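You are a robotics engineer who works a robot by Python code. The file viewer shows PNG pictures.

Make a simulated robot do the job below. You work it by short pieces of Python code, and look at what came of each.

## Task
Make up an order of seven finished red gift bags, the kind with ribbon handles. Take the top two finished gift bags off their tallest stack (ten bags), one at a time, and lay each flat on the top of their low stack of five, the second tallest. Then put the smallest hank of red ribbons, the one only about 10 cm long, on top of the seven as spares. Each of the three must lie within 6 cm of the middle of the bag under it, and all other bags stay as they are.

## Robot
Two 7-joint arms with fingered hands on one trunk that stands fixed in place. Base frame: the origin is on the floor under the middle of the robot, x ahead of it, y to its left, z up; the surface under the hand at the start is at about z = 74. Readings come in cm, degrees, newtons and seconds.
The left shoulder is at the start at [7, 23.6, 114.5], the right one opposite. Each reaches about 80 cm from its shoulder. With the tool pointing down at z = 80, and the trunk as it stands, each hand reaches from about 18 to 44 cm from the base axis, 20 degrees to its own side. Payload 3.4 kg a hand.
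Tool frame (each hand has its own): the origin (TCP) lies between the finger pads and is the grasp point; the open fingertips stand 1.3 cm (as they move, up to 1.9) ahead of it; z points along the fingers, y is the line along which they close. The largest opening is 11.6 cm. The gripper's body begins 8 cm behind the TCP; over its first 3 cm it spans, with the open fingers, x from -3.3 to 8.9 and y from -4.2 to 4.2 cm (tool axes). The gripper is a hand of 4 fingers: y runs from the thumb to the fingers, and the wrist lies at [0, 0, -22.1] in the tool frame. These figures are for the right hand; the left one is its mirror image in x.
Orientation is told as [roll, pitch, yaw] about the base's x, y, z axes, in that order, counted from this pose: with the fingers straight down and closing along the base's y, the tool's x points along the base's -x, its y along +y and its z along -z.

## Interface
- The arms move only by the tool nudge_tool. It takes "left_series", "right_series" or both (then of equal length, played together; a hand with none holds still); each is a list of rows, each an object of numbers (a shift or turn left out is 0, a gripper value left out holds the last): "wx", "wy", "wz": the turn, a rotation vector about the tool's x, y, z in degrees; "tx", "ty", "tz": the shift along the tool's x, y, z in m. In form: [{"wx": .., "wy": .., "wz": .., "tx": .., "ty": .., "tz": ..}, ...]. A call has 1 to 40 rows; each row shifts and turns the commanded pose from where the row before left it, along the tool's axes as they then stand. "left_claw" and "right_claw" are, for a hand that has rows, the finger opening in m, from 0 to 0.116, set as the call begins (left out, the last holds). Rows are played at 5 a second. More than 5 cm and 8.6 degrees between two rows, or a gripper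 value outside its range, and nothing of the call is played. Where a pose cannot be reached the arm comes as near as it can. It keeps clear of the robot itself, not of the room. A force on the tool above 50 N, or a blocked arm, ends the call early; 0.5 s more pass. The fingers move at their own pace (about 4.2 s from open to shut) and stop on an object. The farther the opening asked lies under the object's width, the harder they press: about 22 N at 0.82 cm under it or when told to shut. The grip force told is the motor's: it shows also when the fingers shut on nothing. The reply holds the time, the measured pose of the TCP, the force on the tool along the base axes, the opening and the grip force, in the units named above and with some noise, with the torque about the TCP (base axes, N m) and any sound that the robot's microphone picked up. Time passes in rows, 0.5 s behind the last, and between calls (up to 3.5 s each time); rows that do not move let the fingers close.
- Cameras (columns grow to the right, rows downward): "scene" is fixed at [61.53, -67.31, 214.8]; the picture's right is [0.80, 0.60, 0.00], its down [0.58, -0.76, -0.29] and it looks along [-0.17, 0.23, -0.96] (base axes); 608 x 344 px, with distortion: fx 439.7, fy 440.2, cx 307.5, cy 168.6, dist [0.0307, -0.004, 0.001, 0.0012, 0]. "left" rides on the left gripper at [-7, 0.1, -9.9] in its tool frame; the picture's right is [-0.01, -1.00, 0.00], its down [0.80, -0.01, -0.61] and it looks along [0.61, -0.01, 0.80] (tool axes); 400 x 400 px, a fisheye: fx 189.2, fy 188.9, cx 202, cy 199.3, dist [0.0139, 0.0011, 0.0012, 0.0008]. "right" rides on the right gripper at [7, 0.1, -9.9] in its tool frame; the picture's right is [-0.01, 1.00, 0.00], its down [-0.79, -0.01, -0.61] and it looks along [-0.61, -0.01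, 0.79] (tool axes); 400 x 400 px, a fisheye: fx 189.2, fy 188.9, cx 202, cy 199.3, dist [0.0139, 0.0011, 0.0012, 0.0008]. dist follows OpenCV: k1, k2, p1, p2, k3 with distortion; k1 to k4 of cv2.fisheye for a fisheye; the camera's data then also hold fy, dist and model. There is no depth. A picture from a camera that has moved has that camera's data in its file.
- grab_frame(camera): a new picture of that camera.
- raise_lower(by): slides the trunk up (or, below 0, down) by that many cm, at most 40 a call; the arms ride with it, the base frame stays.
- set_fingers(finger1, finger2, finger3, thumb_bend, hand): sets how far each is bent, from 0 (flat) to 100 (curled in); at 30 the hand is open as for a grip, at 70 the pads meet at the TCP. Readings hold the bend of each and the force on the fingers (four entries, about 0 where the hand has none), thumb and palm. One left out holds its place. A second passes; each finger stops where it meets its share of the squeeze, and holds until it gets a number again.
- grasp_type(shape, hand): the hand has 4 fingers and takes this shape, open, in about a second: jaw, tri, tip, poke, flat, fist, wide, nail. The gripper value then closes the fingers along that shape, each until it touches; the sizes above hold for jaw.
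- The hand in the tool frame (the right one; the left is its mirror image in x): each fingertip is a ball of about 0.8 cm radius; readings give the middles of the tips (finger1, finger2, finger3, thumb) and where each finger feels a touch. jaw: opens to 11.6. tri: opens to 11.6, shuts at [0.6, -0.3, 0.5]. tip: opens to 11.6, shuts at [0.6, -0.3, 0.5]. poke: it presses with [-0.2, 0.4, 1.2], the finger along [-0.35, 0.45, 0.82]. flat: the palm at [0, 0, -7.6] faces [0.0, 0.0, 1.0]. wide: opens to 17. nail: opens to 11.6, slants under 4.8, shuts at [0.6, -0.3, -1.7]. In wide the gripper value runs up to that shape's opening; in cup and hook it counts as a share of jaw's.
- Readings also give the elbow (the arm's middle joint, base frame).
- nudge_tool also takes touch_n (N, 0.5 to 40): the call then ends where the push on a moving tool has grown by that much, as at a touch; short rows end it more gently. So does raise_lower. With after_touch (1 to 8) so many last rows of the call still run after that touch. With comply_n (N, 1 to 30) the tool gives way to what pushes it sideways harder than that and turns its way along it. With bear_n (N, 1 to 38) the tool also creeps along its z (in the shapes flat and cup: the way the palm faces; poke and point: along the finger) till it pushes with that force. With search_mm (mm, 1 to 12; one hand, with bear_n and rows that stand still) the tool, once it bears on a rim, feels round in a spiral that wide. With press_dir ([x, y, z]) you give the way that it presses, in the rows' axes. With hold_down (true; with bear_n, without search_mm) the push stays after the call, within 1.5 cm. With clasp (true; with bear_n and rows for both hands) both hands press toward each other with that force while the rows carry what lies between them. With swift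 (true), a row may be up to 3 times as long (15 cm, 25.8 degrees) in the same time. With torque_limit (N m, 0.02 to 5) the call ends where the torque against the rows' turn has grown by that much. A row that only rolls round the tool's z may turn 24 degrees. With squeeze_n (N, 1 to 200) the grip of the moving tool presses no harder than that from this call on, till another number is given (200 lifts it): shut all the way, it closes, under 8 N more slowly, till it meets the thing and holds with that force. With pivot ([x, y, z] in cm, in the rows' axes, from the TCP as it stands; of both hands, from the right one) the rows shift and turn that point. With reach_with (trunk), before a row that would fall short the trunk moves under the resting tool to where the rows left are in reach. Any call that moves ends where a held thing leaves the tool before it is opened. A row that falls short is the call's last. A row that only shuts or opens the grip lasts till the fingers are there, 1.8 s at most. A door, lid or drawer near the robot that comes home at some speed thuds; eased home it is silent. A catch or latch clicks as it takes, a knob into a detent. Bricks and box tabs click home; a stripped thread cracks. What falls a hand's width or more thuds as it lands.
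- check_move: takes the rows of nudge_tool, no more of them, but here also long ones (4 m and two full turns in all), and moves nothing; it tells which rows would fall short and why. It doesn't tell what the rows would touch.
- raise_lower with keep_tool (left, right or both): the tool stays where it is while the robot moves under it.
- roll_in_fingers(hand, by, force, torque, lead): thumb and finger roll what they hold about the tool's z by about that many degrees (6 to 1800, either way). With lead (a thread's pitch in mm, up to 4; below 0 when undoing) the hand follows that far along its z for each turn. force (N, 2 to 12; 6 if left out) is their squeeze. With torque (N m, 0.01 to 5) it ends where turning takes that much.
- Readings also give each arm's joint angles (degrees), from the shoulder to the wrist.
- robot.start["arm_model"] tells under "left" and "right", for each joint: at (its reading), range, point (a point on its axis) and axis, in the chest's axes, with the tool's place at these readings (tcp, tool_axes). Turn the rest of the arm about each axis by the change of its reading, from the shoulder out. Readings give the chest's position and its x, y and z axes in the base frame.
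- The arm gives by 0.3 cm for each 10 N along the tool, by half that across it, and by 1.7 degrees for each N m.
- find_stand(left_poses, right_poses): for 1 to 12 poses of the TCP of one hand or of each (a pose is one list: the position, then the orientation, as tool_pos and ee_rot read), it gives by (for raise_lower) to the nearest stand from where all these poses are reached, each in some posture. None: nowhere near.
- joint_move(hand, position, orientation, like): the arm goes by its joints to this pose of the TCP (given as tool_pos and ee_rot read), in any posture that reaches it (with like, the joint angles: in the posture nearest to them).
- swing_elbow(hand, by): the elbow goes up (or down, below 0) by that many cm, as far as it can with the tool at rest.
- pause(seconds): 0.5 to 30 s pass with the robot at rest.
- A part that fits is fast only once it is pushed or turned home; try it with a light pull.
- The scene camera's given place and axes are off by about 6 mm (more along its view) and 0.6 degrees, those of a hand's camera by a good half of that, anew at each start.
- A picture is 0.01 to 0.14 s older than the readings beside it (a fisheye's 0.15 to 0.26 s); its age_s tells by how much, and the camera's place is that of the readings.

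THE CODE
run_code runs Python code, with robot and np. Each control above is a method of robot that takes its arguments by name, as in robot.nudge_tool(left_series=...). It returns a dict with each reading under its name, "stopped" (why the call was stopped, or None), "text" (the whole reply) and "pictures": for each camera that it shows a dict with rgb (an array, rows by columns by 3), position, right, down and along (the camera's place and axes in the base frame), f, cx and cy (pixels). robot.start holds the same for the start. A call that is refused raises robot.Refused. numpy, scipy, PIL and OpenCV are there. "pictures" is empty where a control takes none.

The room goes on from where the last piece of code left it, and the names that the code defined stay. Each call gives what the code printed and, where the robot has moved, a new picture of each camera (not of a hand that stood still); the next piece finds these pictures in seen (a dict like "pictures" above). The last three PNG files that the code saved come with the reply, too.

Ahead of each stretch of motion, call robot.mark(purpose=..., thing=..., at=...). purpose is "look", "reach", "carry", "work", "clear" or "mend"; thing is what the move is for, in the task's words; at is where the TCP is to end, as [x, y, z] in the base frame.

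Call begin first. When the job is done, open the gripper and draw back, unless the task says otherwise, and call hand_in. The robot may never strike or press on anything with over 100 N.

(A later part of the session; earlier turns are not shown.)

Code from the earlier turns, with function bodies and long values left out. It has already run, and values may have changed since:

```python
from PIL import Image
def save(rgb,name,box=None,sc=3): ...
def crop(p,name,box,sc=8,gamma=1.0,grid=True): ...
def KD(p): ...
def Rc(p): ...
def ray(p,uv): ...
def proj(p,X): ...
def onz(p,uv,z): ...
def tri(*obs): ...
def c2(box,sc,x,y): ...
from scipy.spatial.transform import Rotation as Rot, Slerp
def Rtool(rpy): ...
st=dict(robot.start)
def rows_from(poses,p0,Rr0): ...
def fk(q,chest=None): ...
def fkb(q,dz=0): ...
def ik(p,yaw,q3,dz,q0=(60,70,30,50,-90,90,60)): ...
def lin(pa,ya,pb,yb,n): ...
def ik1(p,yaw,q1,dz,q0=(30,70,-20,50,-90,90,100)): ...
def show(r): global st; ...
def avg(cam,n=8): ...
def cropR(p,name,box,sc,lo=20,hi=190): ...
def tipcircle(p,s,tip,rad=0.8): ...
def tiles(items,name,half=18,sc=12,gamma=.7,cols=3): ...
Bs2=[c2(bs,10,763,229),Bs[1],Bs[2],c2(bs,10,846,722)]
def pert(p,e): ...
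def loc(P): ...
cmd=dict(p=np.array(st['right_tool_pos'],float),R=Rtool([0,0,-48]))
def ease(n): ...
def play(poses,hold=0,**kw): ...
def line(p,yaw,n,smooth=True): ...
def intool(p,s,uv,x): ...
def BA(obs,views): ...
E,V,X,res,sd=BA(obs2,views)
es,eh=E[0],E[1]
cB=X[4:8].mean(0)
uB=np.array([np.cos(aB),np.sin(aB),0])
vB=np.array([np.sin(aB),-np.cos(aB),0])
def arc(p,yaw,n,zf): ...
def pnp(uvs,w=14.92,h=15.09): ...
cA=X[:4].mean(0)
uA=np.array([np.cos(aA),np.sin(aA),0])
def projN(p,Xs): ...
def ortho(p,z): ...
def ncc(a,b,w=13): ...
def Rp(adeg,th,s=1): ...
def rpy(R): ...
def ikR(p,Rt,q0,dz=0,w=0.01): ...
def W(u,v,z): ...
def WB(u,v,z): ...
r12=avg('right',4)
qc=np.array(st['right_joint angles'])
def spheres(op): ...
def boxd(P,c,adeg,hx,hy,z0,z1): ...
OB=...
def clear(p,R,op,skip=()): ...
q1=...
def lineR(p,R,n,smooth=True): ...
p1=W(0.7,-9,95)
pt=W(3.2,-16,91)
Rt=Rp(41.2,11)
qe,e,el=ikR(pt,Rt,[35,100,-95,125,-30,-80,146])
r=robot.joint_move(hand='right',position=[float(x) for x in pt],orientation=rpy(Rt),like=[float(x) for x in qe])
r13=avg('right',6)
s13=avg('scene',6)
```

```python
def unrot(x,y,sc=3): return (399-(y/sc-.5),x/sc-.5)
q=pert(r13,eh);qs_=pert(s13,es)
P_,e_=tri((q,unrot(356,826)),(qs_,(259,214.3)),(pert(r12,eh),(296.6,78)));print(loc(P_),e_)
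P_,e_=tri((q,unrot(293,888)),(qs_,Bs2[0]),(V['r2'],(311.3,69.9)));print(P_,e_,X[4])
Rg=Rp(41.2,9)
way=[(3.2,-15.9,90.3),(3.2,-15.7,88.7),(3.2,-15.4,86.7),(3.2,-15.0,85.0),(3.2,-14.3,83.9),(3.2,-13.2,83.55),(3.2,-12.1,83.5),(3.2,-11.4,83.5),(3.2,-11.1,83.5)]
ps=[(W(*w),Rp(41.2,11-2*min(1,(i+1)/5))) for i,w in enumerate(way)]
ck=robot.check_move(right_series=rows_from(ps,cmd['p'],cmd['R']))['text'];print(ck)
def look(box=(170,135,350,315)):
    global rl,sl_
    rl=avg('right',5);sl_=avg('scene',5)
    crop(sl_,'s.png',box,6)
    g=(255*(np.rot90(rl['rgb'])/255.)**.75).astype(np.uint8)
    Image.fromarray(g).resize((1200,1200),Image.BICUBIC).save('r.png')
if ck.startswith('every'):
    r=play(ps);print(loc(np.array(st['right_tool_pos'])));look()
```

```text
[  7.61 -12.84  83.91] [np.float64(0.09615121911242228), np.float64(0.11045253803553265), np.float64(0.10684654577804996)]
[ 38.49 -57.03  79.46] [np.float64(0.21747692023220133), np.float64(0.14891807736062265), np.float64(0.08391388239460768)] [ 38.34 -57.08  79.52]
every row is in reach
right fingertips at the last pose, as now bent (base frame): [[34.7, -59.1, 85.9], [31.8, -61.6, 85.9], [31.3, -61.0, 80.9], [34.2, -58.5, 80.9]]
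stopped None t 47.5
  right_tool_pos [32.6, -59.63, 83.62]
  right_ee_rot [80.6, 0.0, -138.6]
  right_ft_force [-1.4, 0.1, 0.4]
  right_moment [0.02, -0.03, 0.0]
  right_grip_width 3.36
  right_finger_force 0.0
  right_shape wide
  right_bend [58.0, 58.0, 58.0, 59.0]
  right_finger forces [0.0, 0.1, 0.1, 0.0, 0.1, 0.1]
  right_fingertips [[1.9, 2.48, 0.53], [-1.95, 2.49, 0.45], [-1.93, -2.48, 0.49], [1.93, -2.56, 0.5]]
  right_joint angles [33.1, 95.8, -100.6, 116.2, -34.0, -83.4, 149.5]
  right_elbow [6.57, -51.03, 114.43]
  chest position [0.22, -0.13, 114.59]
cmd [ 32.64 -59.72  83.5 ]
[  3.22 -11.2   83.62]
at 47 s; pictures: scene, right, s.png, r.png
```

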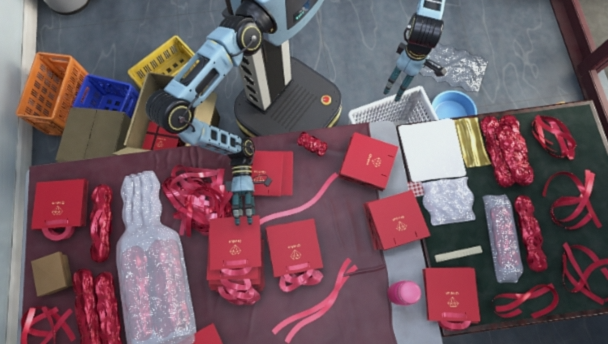

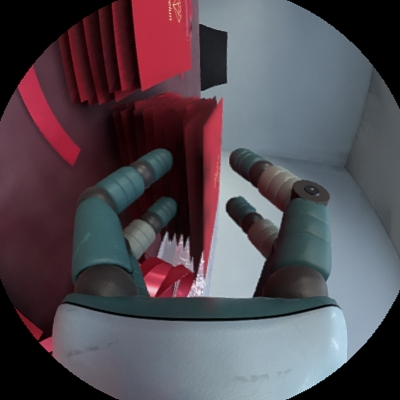

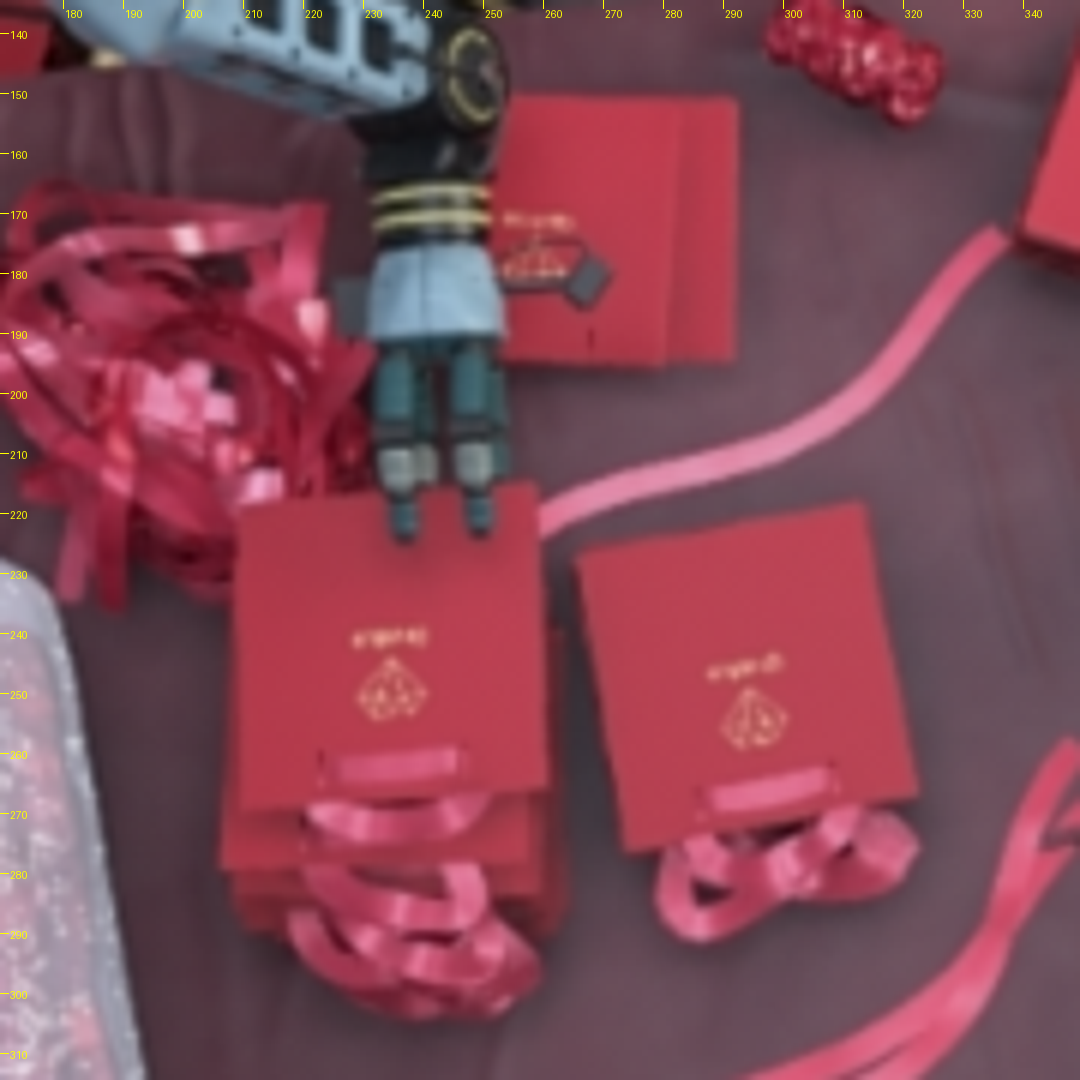

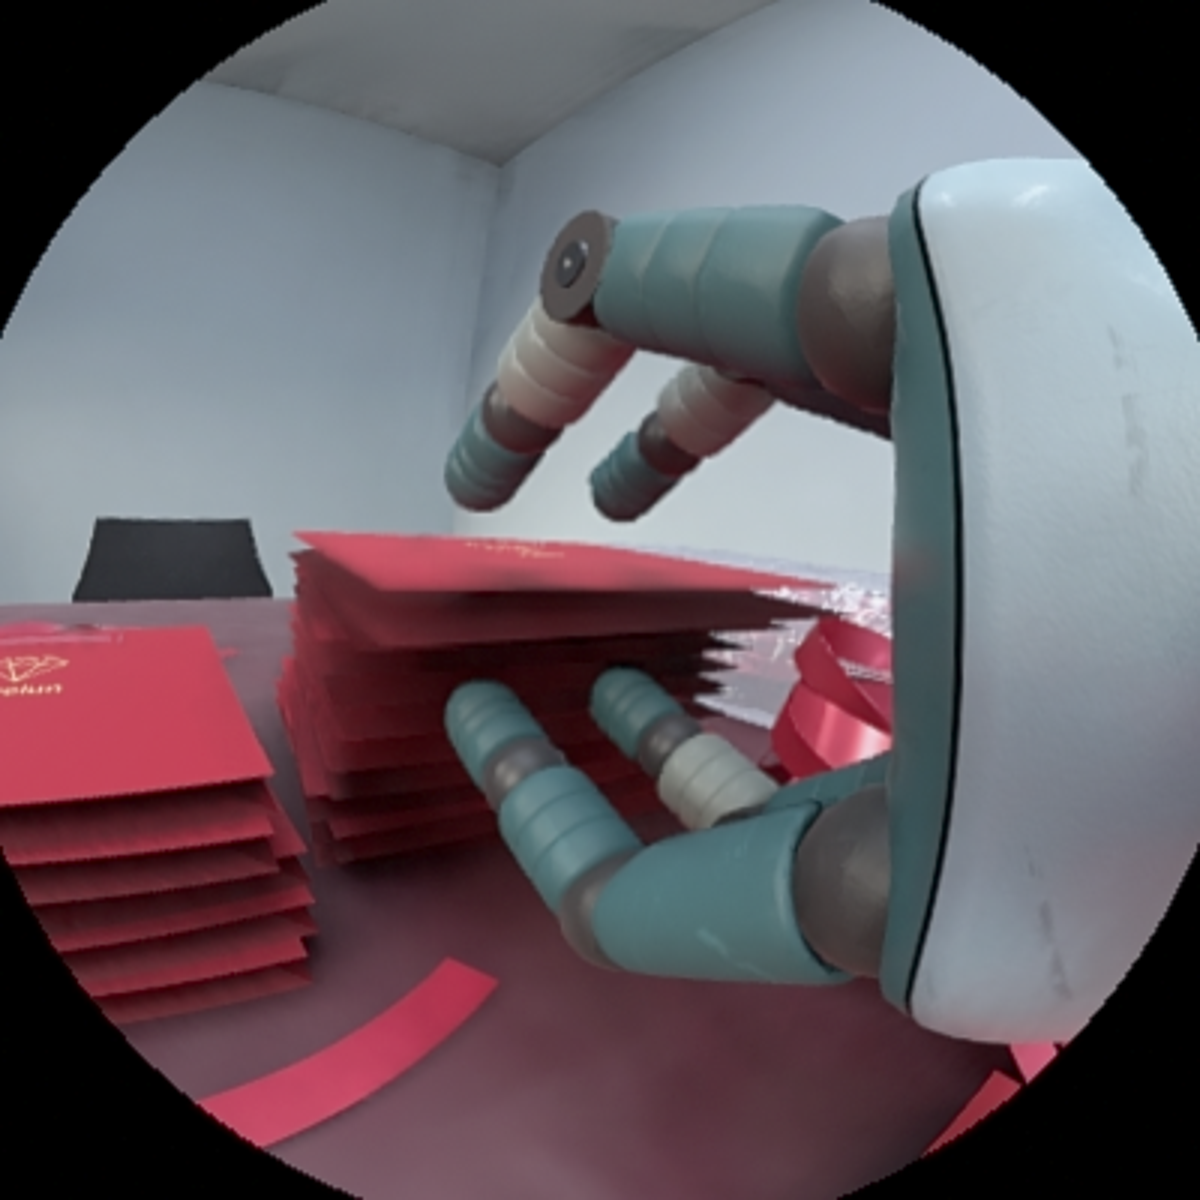

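```python
rpre=rl;stpre=dict(st)
r=play([],hold=5,right_claw=0.0,squeeze_n=14)
if r['right_grip_width']>0.2:
    robot.mark(purpose='carry',thing='first finished gift bag',at=[float(x) for x in WB(2.9,-9.2,80.1)])
    r=play(lineR(W(3.3,-11.3,86.5),Rp(41.2,6),7))
look()
```

```text
stopped None t 49.8
  right_tool_pos [32.59, -59.64, 83.62]
  right_ee_rot [80.7, 0.0, -138.6]
  right_ft_force [0.3, 0.4, -0.3]
  right_mean force [0.07, -0.07, 0.06]
  right_moment [-0.05, 0.05, 0.02]
  right_grip_width 0.49
  right_finger_force 14.0
  right_shape wide
  right_bend [69.0, 70.0, 70.0, 69.0]
  right_finger forces [12.0, 11.6, 11.3, 0.0, 12.3, 0.0]
  right_fingertips [[1.89, 0.92, 0.39], [-1.9, 0.87, 0.4], [-1.81, -0.77, 0.39], [1.94, -0.76, 0.44]]
  right_touch [[1.94, 0.38, 0.49], [-1.9, 0.39, 0.43], [-1.92, -0.22, 0.37], [1.87, -0.32, 0.37]]
  right_joint angles [33.1, 95.8, -100.7, 116.1, -34.1, -83.4, 149.6]
  right_elbow [6.57, -51.03, 114.43]
  chest position [0.22, -0.13, 114.59]
cmd [ 32.64 -59.72  83.5 ]
stopped None t 51.7
  right_tool_pos [32.52, -59.5, 86.45]
  right_ee_rot [83.8, -0.2, -138.7]
  right_ft_force [0.2, -0.1, 0.2]
  right_moment [0.02, 0.01, 0.01]
  right_grip_width 0.49
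  right_finger_force 14.0
  right_shape wide
  right_bend [69.0, 70.0, 70.0, 69.0]
  right_finger forces [12.4, 11.7, 11.9, 0.0, 12.4, 0.0]
  right_fingertips [[1.89, 0.92, 0.39], [-1.9, 0.87, 0.4], [-1.94, -0.75, 0.29], [1.94, -0.76, 0.44]]
  right_touch [[1.86, 0.36, 0.5], [-1.99, 0.42, 0.37], [-1.87, -0.32, 0.24], [1.94, -0.32, 0.28]]
  right_joint angles [33.4, 99.1, -99.5, 120.3, -35.3, -85.8, 147.7]
  right_elbow [5.75, -51.33, 115.46]
  chest position [0.22, -0.13, 114.59]
cmd [ 32.6 -59.5  86.5]
at 52 s; pictures: scene, right, s.png, r.png
```

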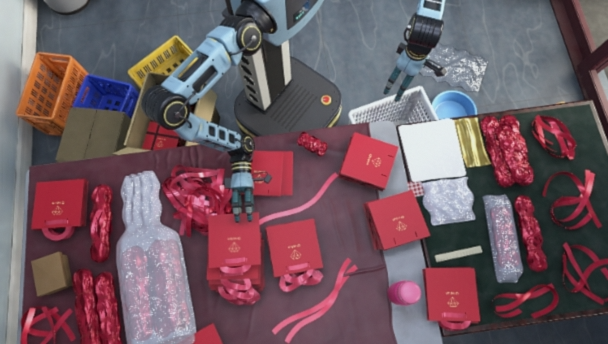

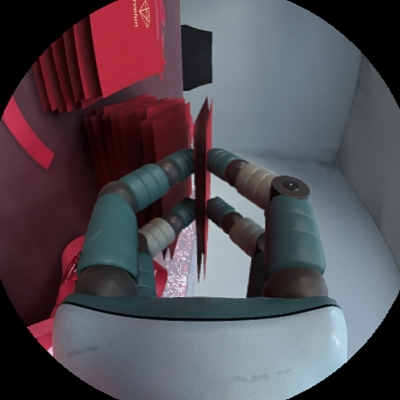

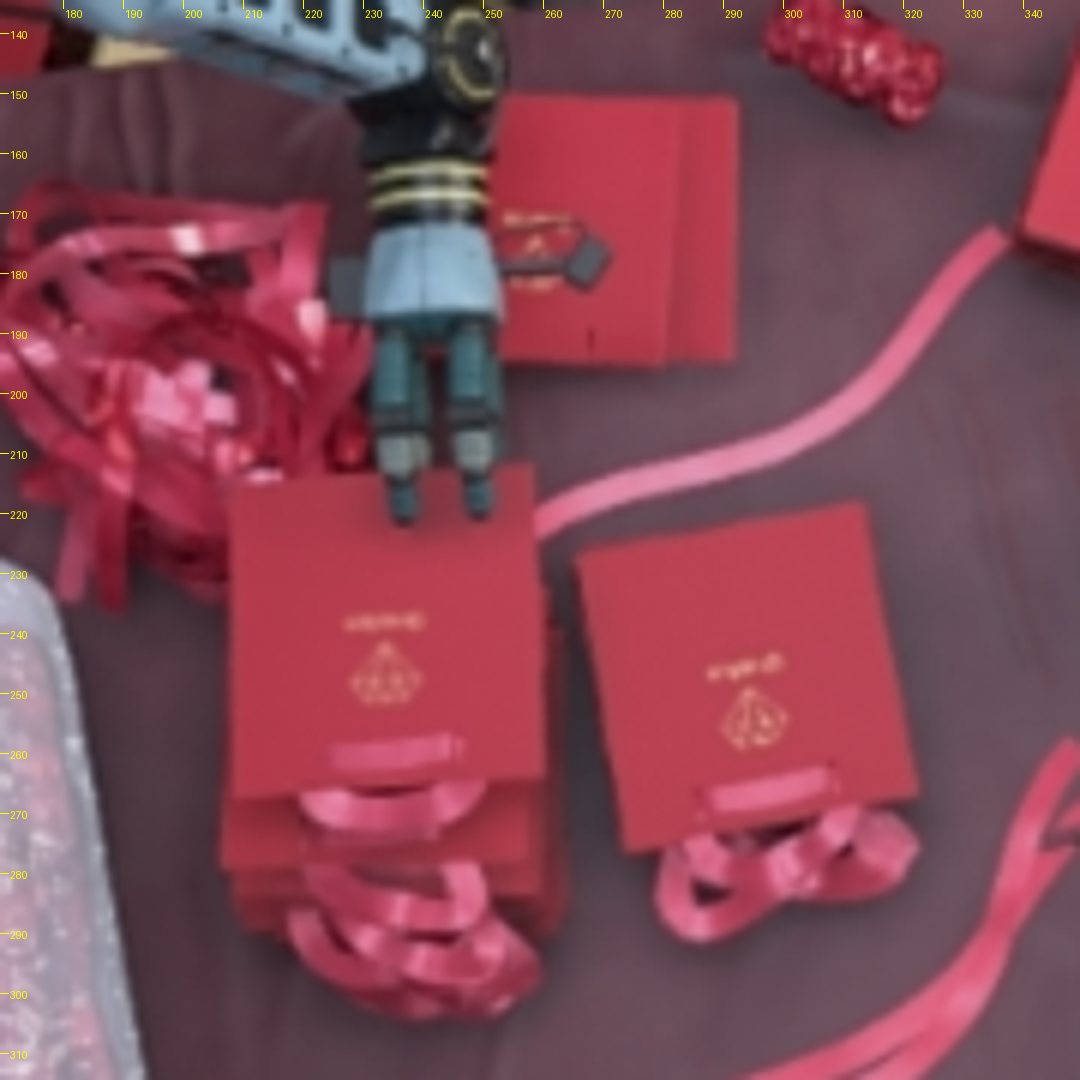

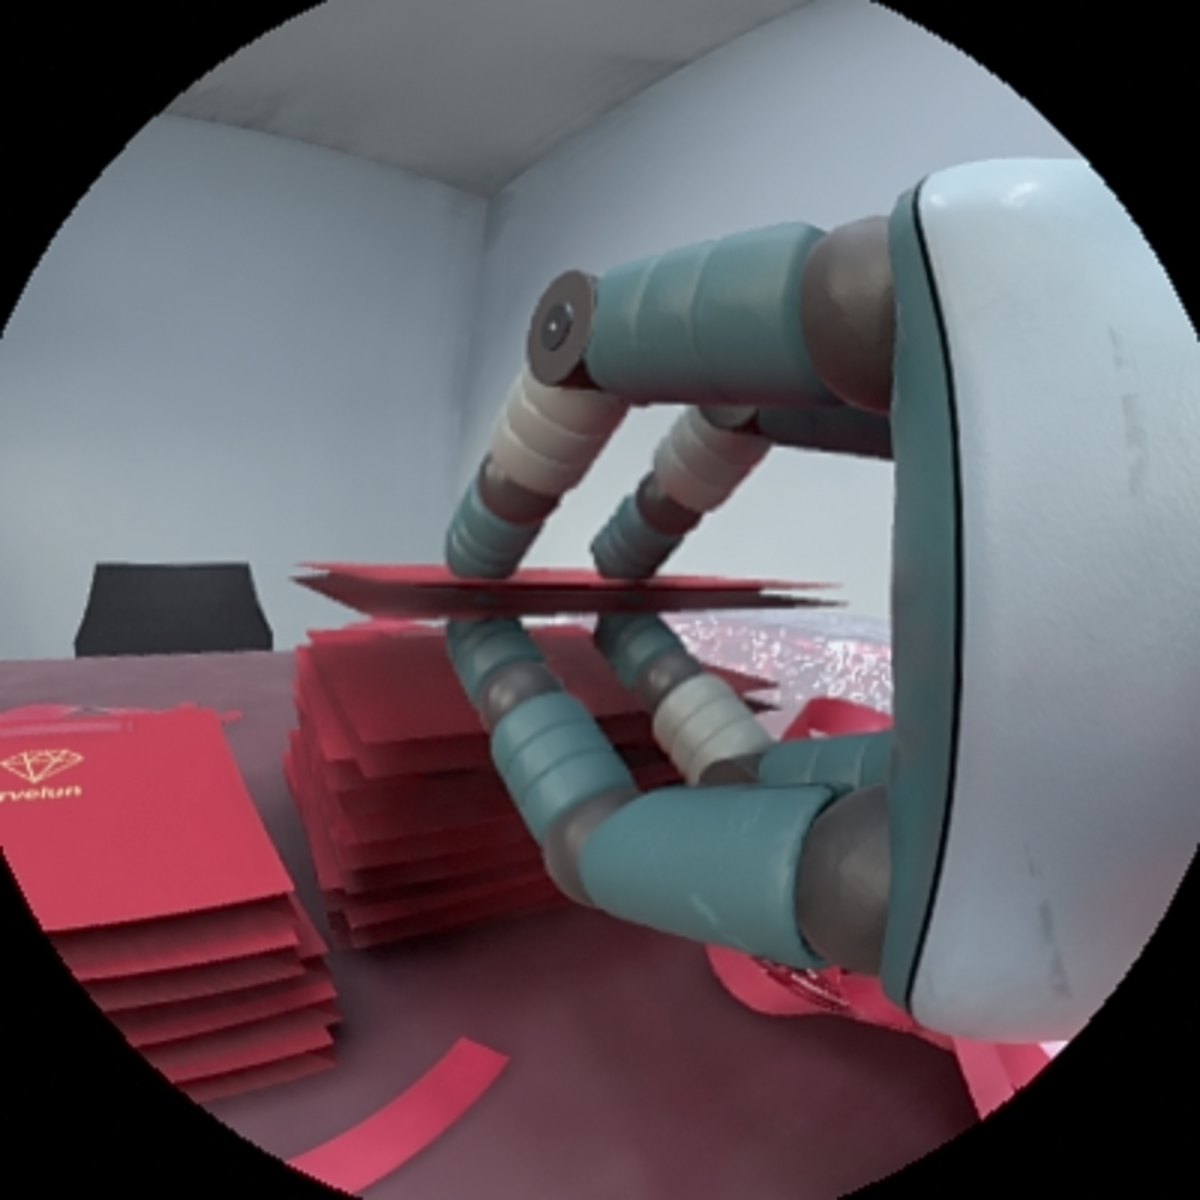

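```python
r14=rl;st14=dict(st)
from scipy.interpolate import CubicSpline, PchipInterpolator
def curve(way,n):
    # way: list of (pos, heading, tilt), the first being the present pose
    Y=np.array([np.r_[p,a,t] for p,a,t in way]);d=np.r_[0,np.cumsum(np.linalg.norm(np.diff(Y[:,:3],axis=0),axis=1))]
    f=PchipInterpolator(d/d[-1],Y);return [(y[:3],Rp(y[3],y[4])) for y in f(ease(n))]
way=[(cmd['p'],41.2,6),(W(11,-12,86.5),44,6),(WB(1.2,-9.5,85.6),47.5,6),(WB(3.15,-9.3,83.3),47.9,8),(WB(3.15,-9.25,80.1),47.9,10)]
ps=curve(way,16)
for p,R in ps[-5:]: print(clear(p,R,.5,skip=('top',)))
ck=robot.check_move(right_series=rows_from(ps,cmd['p'],cmd['R']))['text'];print(ck)
def locB(P): return np.array([(P-cB)@uB,(P-cB)@vB,P[2]])
if ck.startswith('every'):
    r=play(ps);print(locB(np.array(st['right_tool_pos'])));look((190,115,370,315))
```

```text
{'sec': 9.9, 'A': 9.4, 'B': 1.9, 'heap': 12.8, 'table': 4.1, 'hank': 2.3}
{'sec': 9.8, 'A': 9.4, 'B': 0.9, 'heap': 12.6, 'table': 2.9, 'hank': 1.6}
{'sec': 9.8, 'A': 9.4, 'B': 0.3, 'heap': 12.3, 'table': 2.0, 'hank': 1.0}
{'sec': 9.9, 'A': 9.4, 'B': 0.2, 'heap': 12.2, 'table': 1.4, 'hank': 0.6}
{'sec': 9.9, 'A': 9.3, 'B': 0.2, 'heap': 12.2, 'table': 1.2, 'hank': 0.4}
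every row is in reach
right fingertips at the last pose, as now bent (base frame): [[45.9, -47.0, 80.9], [43.3, -49.8, 80.9], [43.1, -49.5, 79.2], [45.7, -46.8, 79.2]]
stopped None t 55.3
  right_tool_pos [44.17, -47.98, 80.22]
  right_ee_rot [80.4, 0.1, -132.0]
  right_ft_force [0.2, 0.2, -0.5]
  right_moment [-0.07, -0.02, -0.01]
  right_grip_width 0.52
  right_finger_force 14.1
  right_shape wide
  right_bend [70.0, 70.0, 70.0, 69.0]
  right_finger forces [13.9, 11.8, 11.7, 0.0, 13.5, 0.0]
  right_fingertips [[1.89, 0.92, 0.39], [-1.9, 0.87, 0.4], [-1.94, -0.75, 0.29], [1.94, -0.76, 0.44]]
  right_touch [[1.88, 0.42, 0.5], [-1.87, 0.4, 0.43], [-1.83, -0.24, 0.29], [1.91, -0.33, 0.3]]
  right_joint angles [35.6, 73.0, -91.7, 109.3, -30.6, -87.2, 132.4]
  right_elbow [13.28, -48.64, 105.68]
  chest position [0.27, -0.16, 114.5]
cmd [ 44.19 -48.03  80.1 ]
[ 3.17 -9.3  80.22]
at 55 s; pictures: scene, right, s.png, r.png
```

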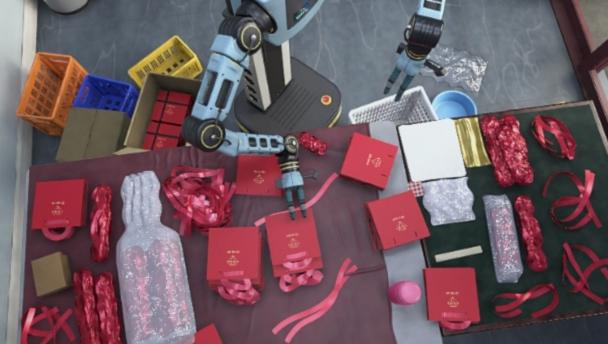

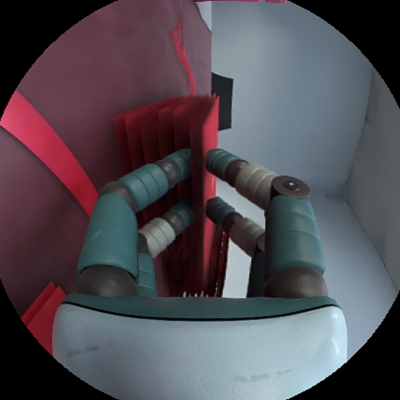

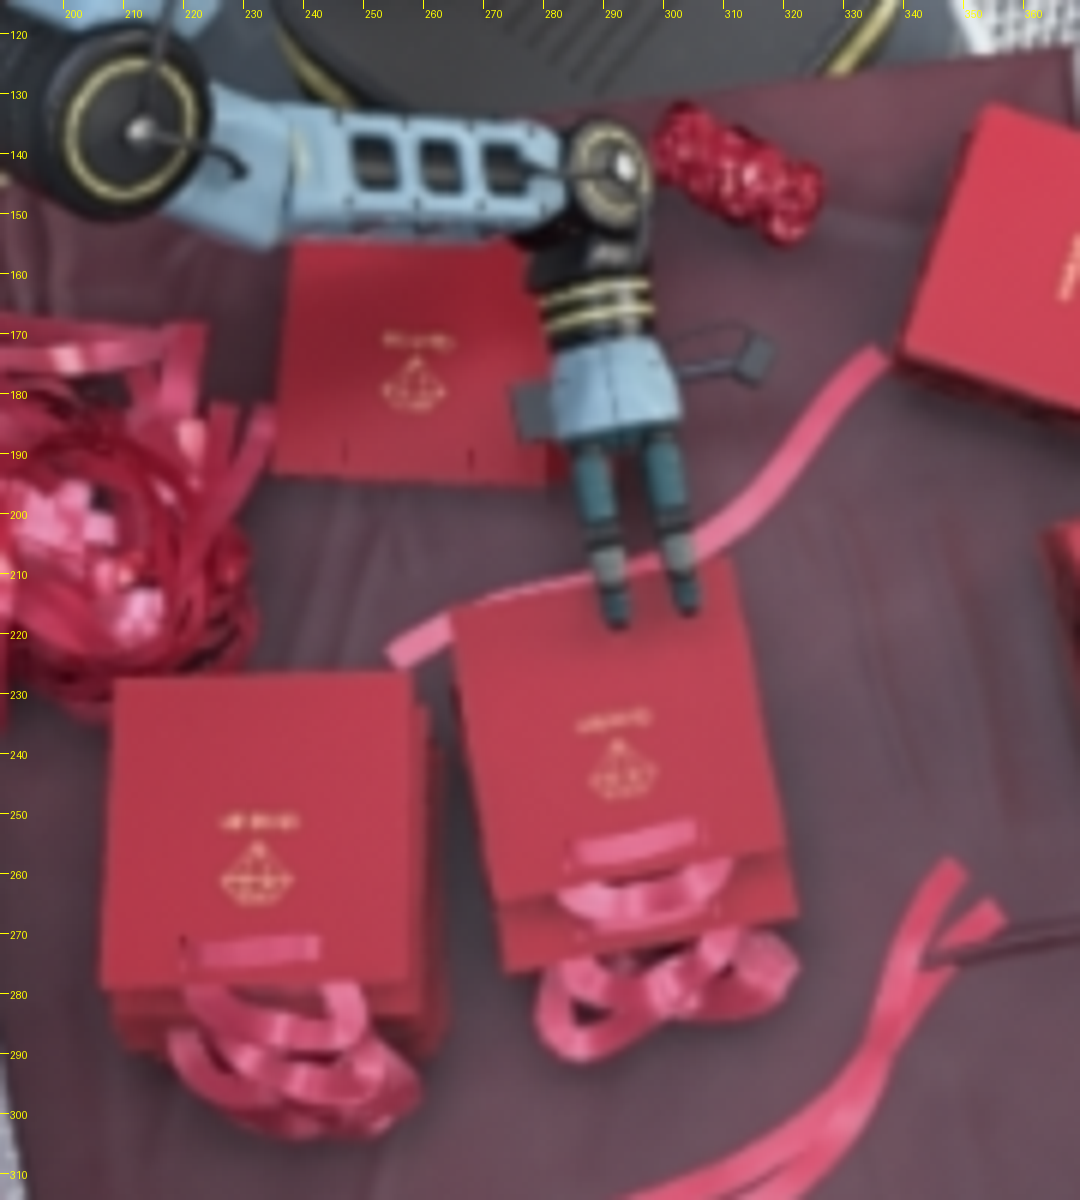

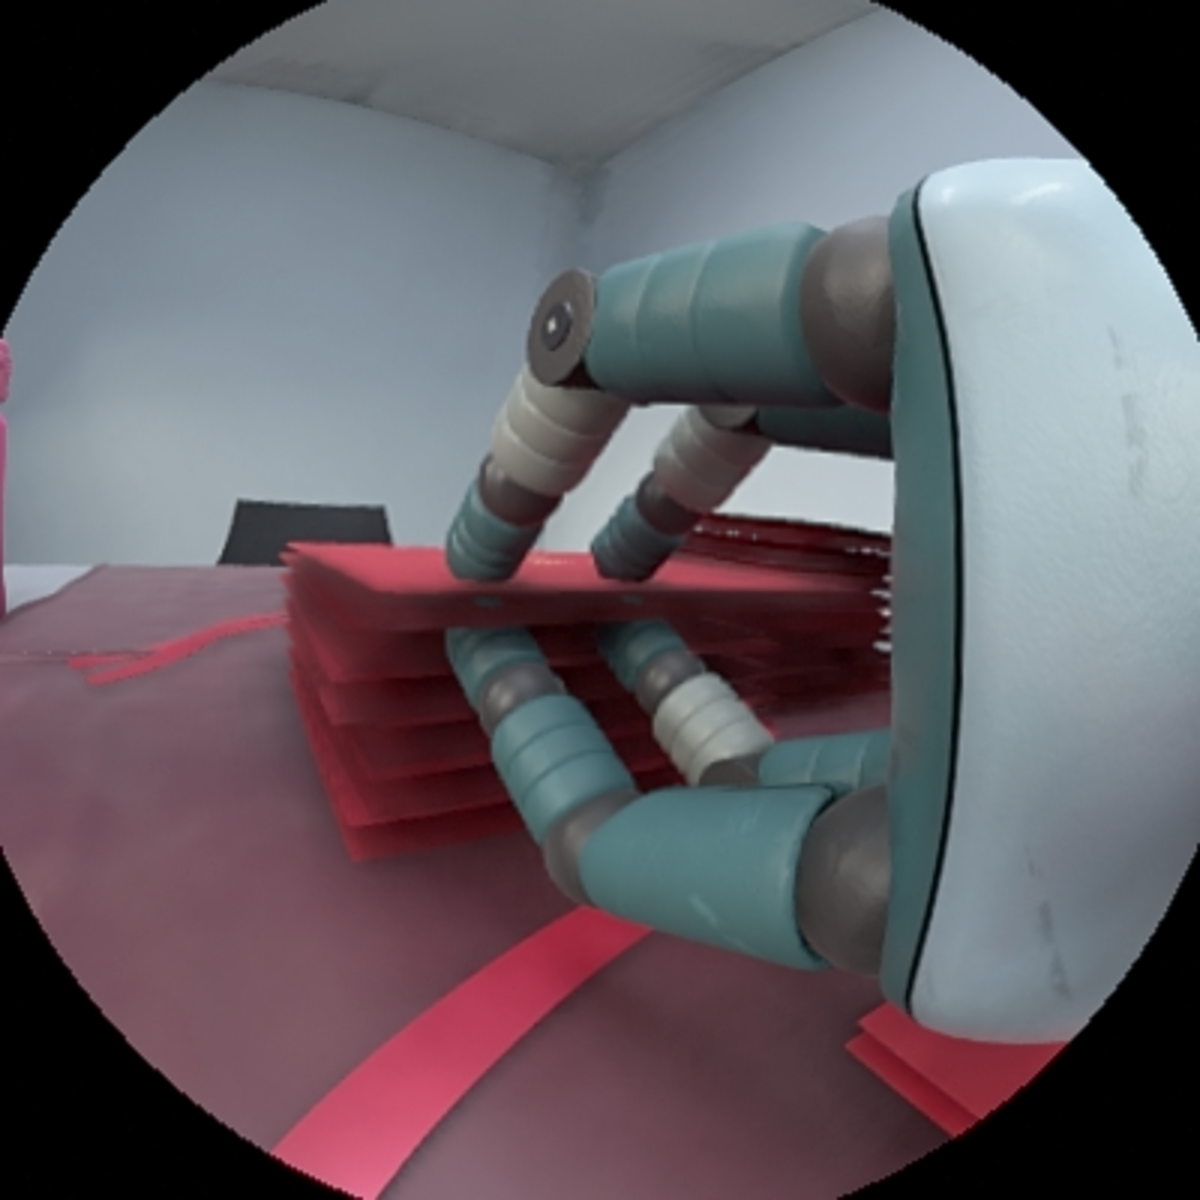

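```python
s15=sl_
Rb=Rp(47.9,10)
robot.mark(purpose='clear',thing='first finished gift bag',at=[float(x) for x in WB(0.1,-12.2,82.0)])
way=[(3.15,-9.25,80.1),(3.15,-9.25,80.1),(3.15,-9.35,80.1),(3.1,-10,80.15),(2.9,-11.1,80.25),(2.3,-12.1,80.5),(1.3,-12.5,81.2),(0.45,-12.5,81.8),(0.1,-12.2,82.0)]
r=play([(WB(*w),Rb) for w in way],right_claw=0.024)
print(locB(np.array(st['right_tool_pos'])));look((230,175,350,305))
crop(sl_,'s.png',(230,175,350,305),9)
cropR(r14,'a.png',(75,85,215,160),9,hi=150);Image.open('a.png').rotate(90,expand=True).save('a.png')
```

```text
stopped None t 58.5
  right_tool_pos [39.91, -48.17, 82.0]
  right_ee_rot [80.1, 0.2, -132.0]
  right_ft_force [-0.2, 0.6, 0.1]
  right_moment [-0.01, 0.0, -0.03]
  right_grip_width 2.59
  right_finger_force 0.0
  right_shape wide
  right_bend [62.0, 62.0, 62.0, 61.0]
  right_finger forces [0.0, 0.0, 0.0, 0.1, 0.0, 0.1]
  right_fingertips [[1.88, 2.05, 0.49], [-1.92, 2.06, 0.37], [-1.99, -2.01, 0.41], [1.91, -2.04, 0.31]]
  right_joint angles [32.4, 79.9, -92.6, 118.3, -33.1, -90.8, 134.1]
  right_elbow [10.92, -50.09, 108.41]
  chest position [0.26, -0.17, 114.5]
cmd [ 39.96 -48.31  82.  ]
[  0.18 -12.33  82.  ]
at 59 s; pictures: scene, right, r.png, s.png, a.png
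```

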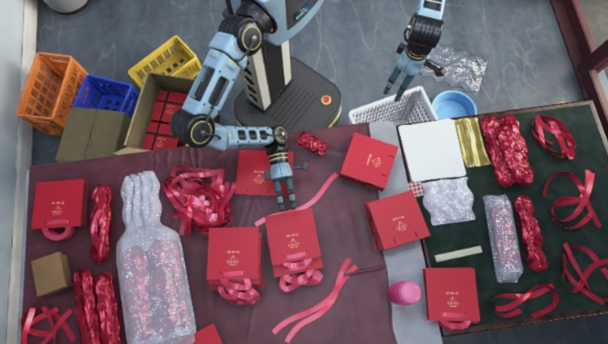

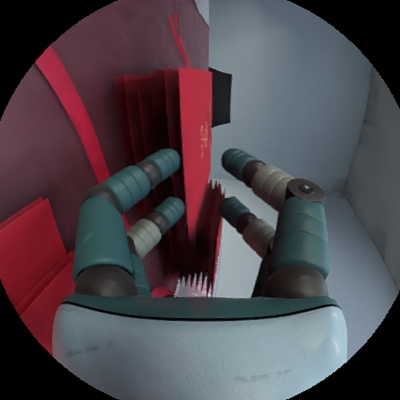

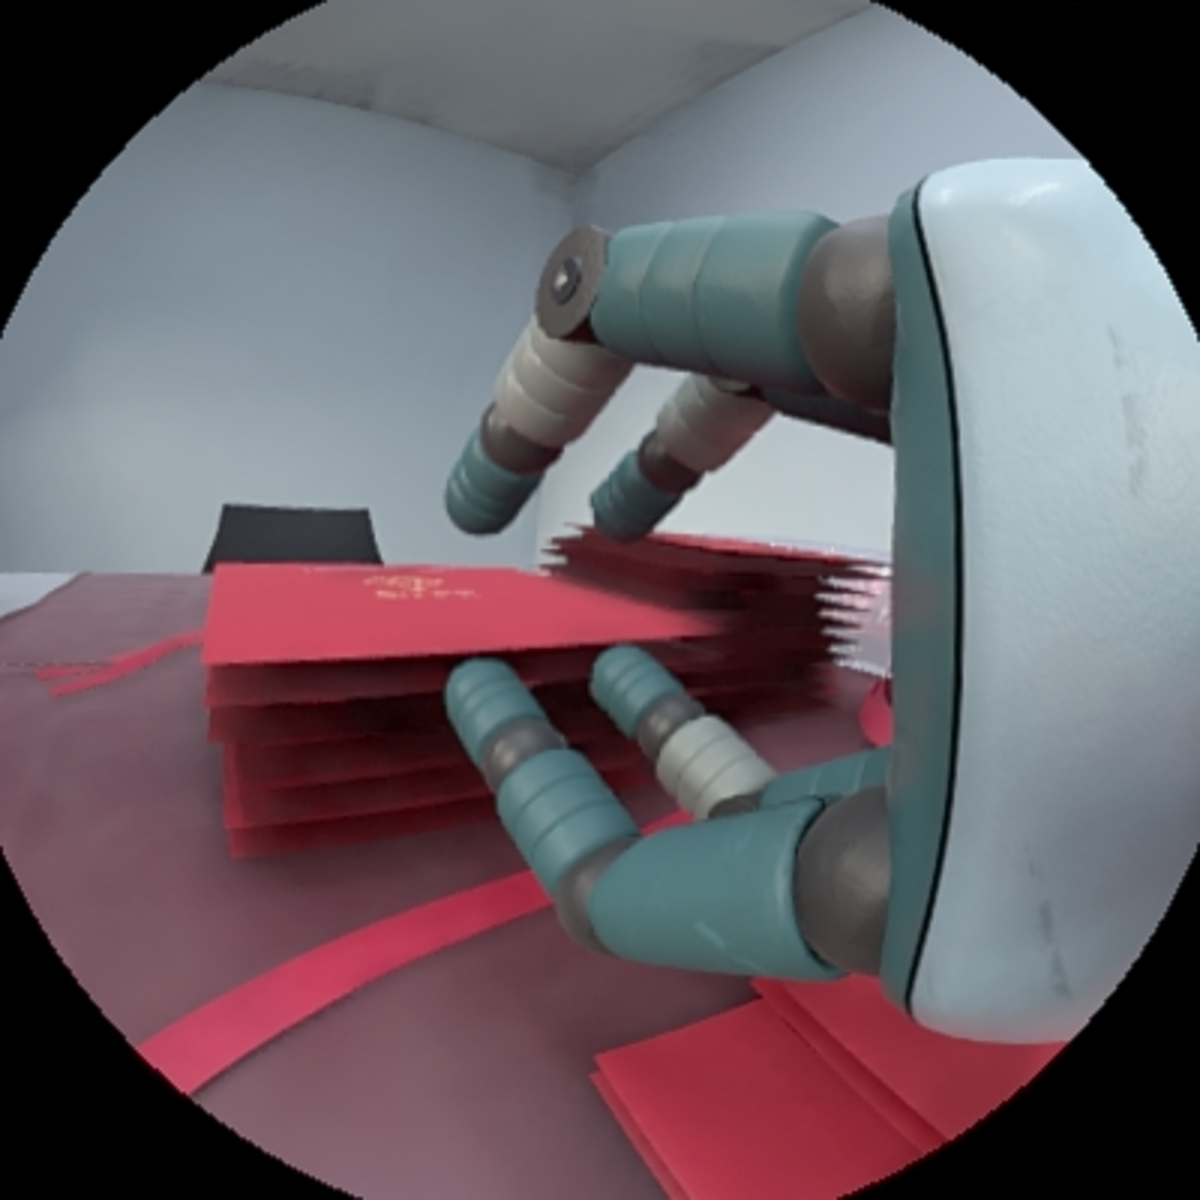

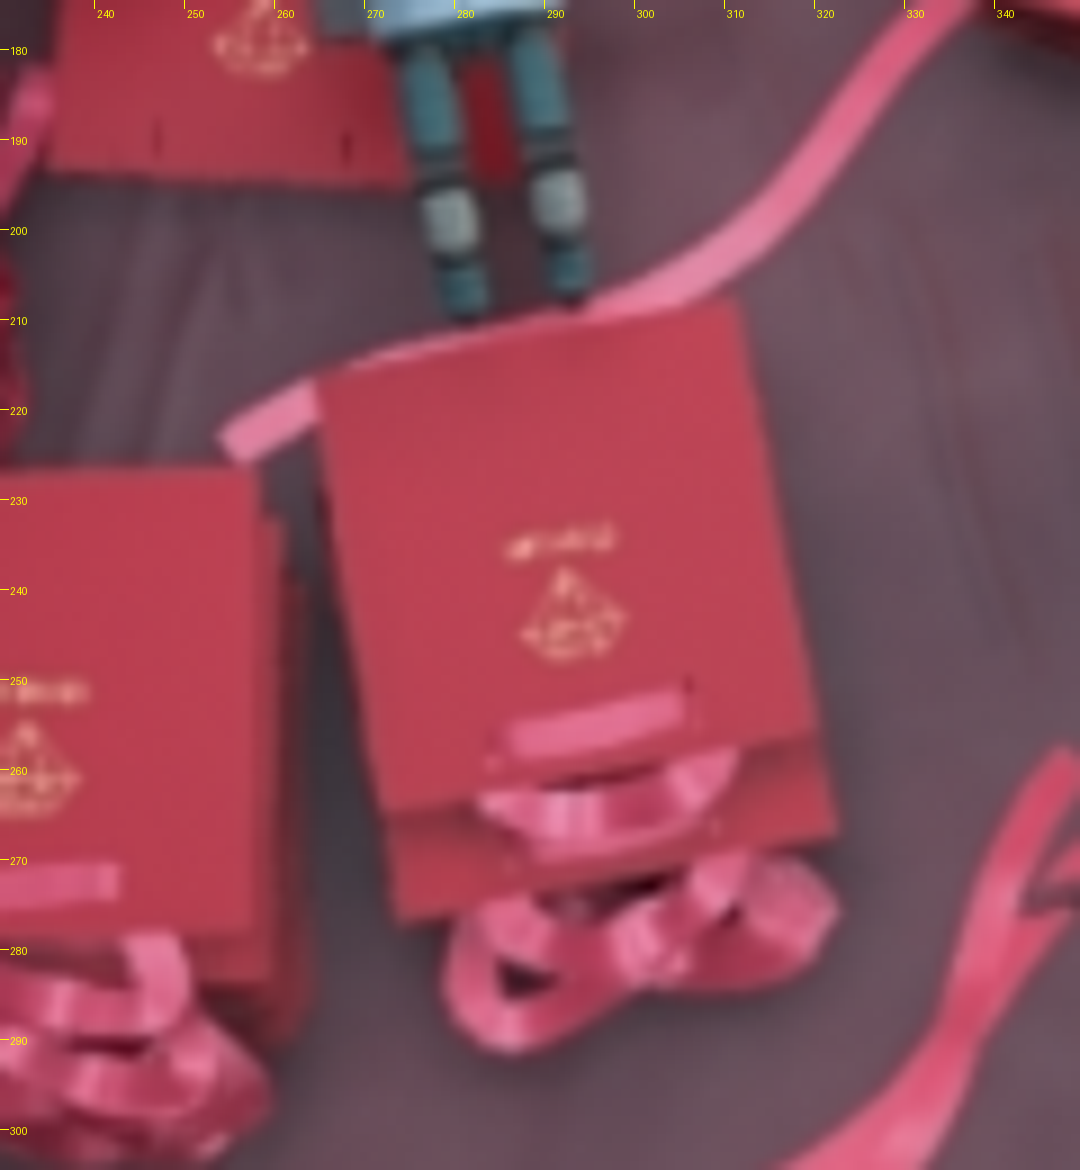

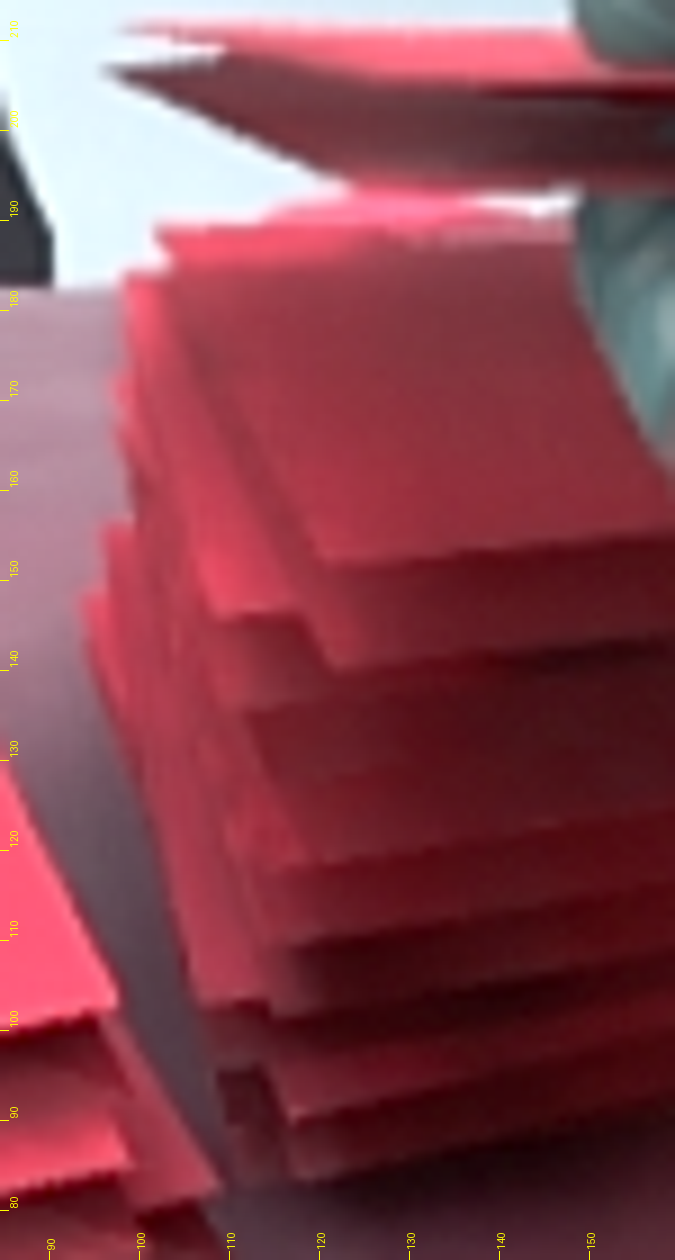

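```python
qs_=pert(sl_,es)
print('bag1',[locB(onz(qs_,uv,80.4)) for uv in [(264.3,216),(311.3,207.3),(320.3,255.7),(272,264.7)]])
robot.mark(purpose='work',thing='first finished gift bag (push it square on the low stack)',at=[float(x) for x in WB(0.1,-8.6,82.1)])
r=play(lineR(WB(0.1,-8.6,82.1),Rb,7))
print(locB(np.array(st['right_tool_pos'])));look((190,175,350,315));crop(sl_,'s.png',(190,175,350,315),8)
q=pert(r14,eh);qs_=pert(sl_,es)
print('2nd',loc(onz(q,(151.5,120.5),83.02)),loc(onz(q,(140,121.5),82.14)),[loc(onz(qs_,uv,83.02)) for uv in [(208.2,227.3),(258.3,226)]])
print('3rd',loc(onz(q,(146,108.3),82.14)),loc(onz(q,(135,108.5),81.26)),loc(onz(qs_,(261,232),82.14)))
for uv,z in (((117.5,114),79.5),((109,114),78.6),((101,114.5),77.7),((90,117),75.9)): print(z,loc(onz(q,uv,z)))
print('left ends',loc(onz(q,unrot(780,685),83.02)),loc(onz(q,unrot(780,708),82.14)))
q=pert(rpre,eh)
for xy,z in (((739,633),83.02),((739,645),82.14),((727,663),81.26),((724,690),80.4)): print(z,loc(ray(q,unrot(*xy))[0]+ray(q,unrot(*xy))[1]*((-7.1-loc(ray(q,unrot(*xy))[0])[0])/(ray(q,unrot(*xy))[1]@uA))))
```

```text
bag1 [array([ -7.33, -10.87,  80.4 ]), array([  7.46, -10.83,  80.4 ]), array([ 7.3 ,  4.21, 80.4 ]), array([-7.42,  4.08, 80.4 ])]
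stopped None t 60.3
  right_tool_pos [42.65, -50.58, 82.22]
  right_ee_rot [80.1, 0.2, -132.0]
  right_ft_force [0.4, 0.9, -0.2]
  right_moment [0.01, 0.01, 0.02]
  right_grip_width 2.59
  right_finger_force 0.1
  right_shape wide
  right_bend [62.0, 62.0, 62.0, 61.0]
  right_finger forces [0.0, 0.1, 0.1, 0.1, 0.0, 0.0]
  right_fingertips [[1.88, 2.05, 0.49], [-1.92, 2.06, 0.37], [-1.99, -2.01, 0.41], [1.91, -2.04, 0.31]]
  right_joint angles [34.3, 80.3, -90.2, 113.5, -30.9, -84.4, 133.8]
  right_elbow [11.15, -50.53, 108.55]
  chest position [0.26, -0.18, 114.5]
cmd [ 42.63 -50.73  82.1 ]
[ 0.22 -8.68 82.22]
2nd [ 7.8  -9.83 83.02] [ 7.75 -9.71 82.14] [array([-7.63, -9.14, 83.02]), array([ 7.39, -9.56, 83.02])]
3rd [ 8.51 -8.48 82.14] [ 8.56 -8.47 81.26] [ 8.18 -7.9  82.14]
79.5 [ 8.24 -8.1  79.5 ]
78.6 [ 8.31 -7.94 78.6 ]
77.7 [ 8.35 -7.81 77.7 ]
75.9 [ 8.21 -7.09 75.9 ]
left ends [-6.28 -9.35 83.02] [-6.46 -9.35 82.14]
83.02 [-7.1  -6.43 81.25]
82.14 [-7.1  -6.52 80.79]
81.26 [-7.1  -6.01 79.92]
80.4 [-7.1  -6.06 78.79]
at 60 s; pictures: scene, right, r.png, s.png
```

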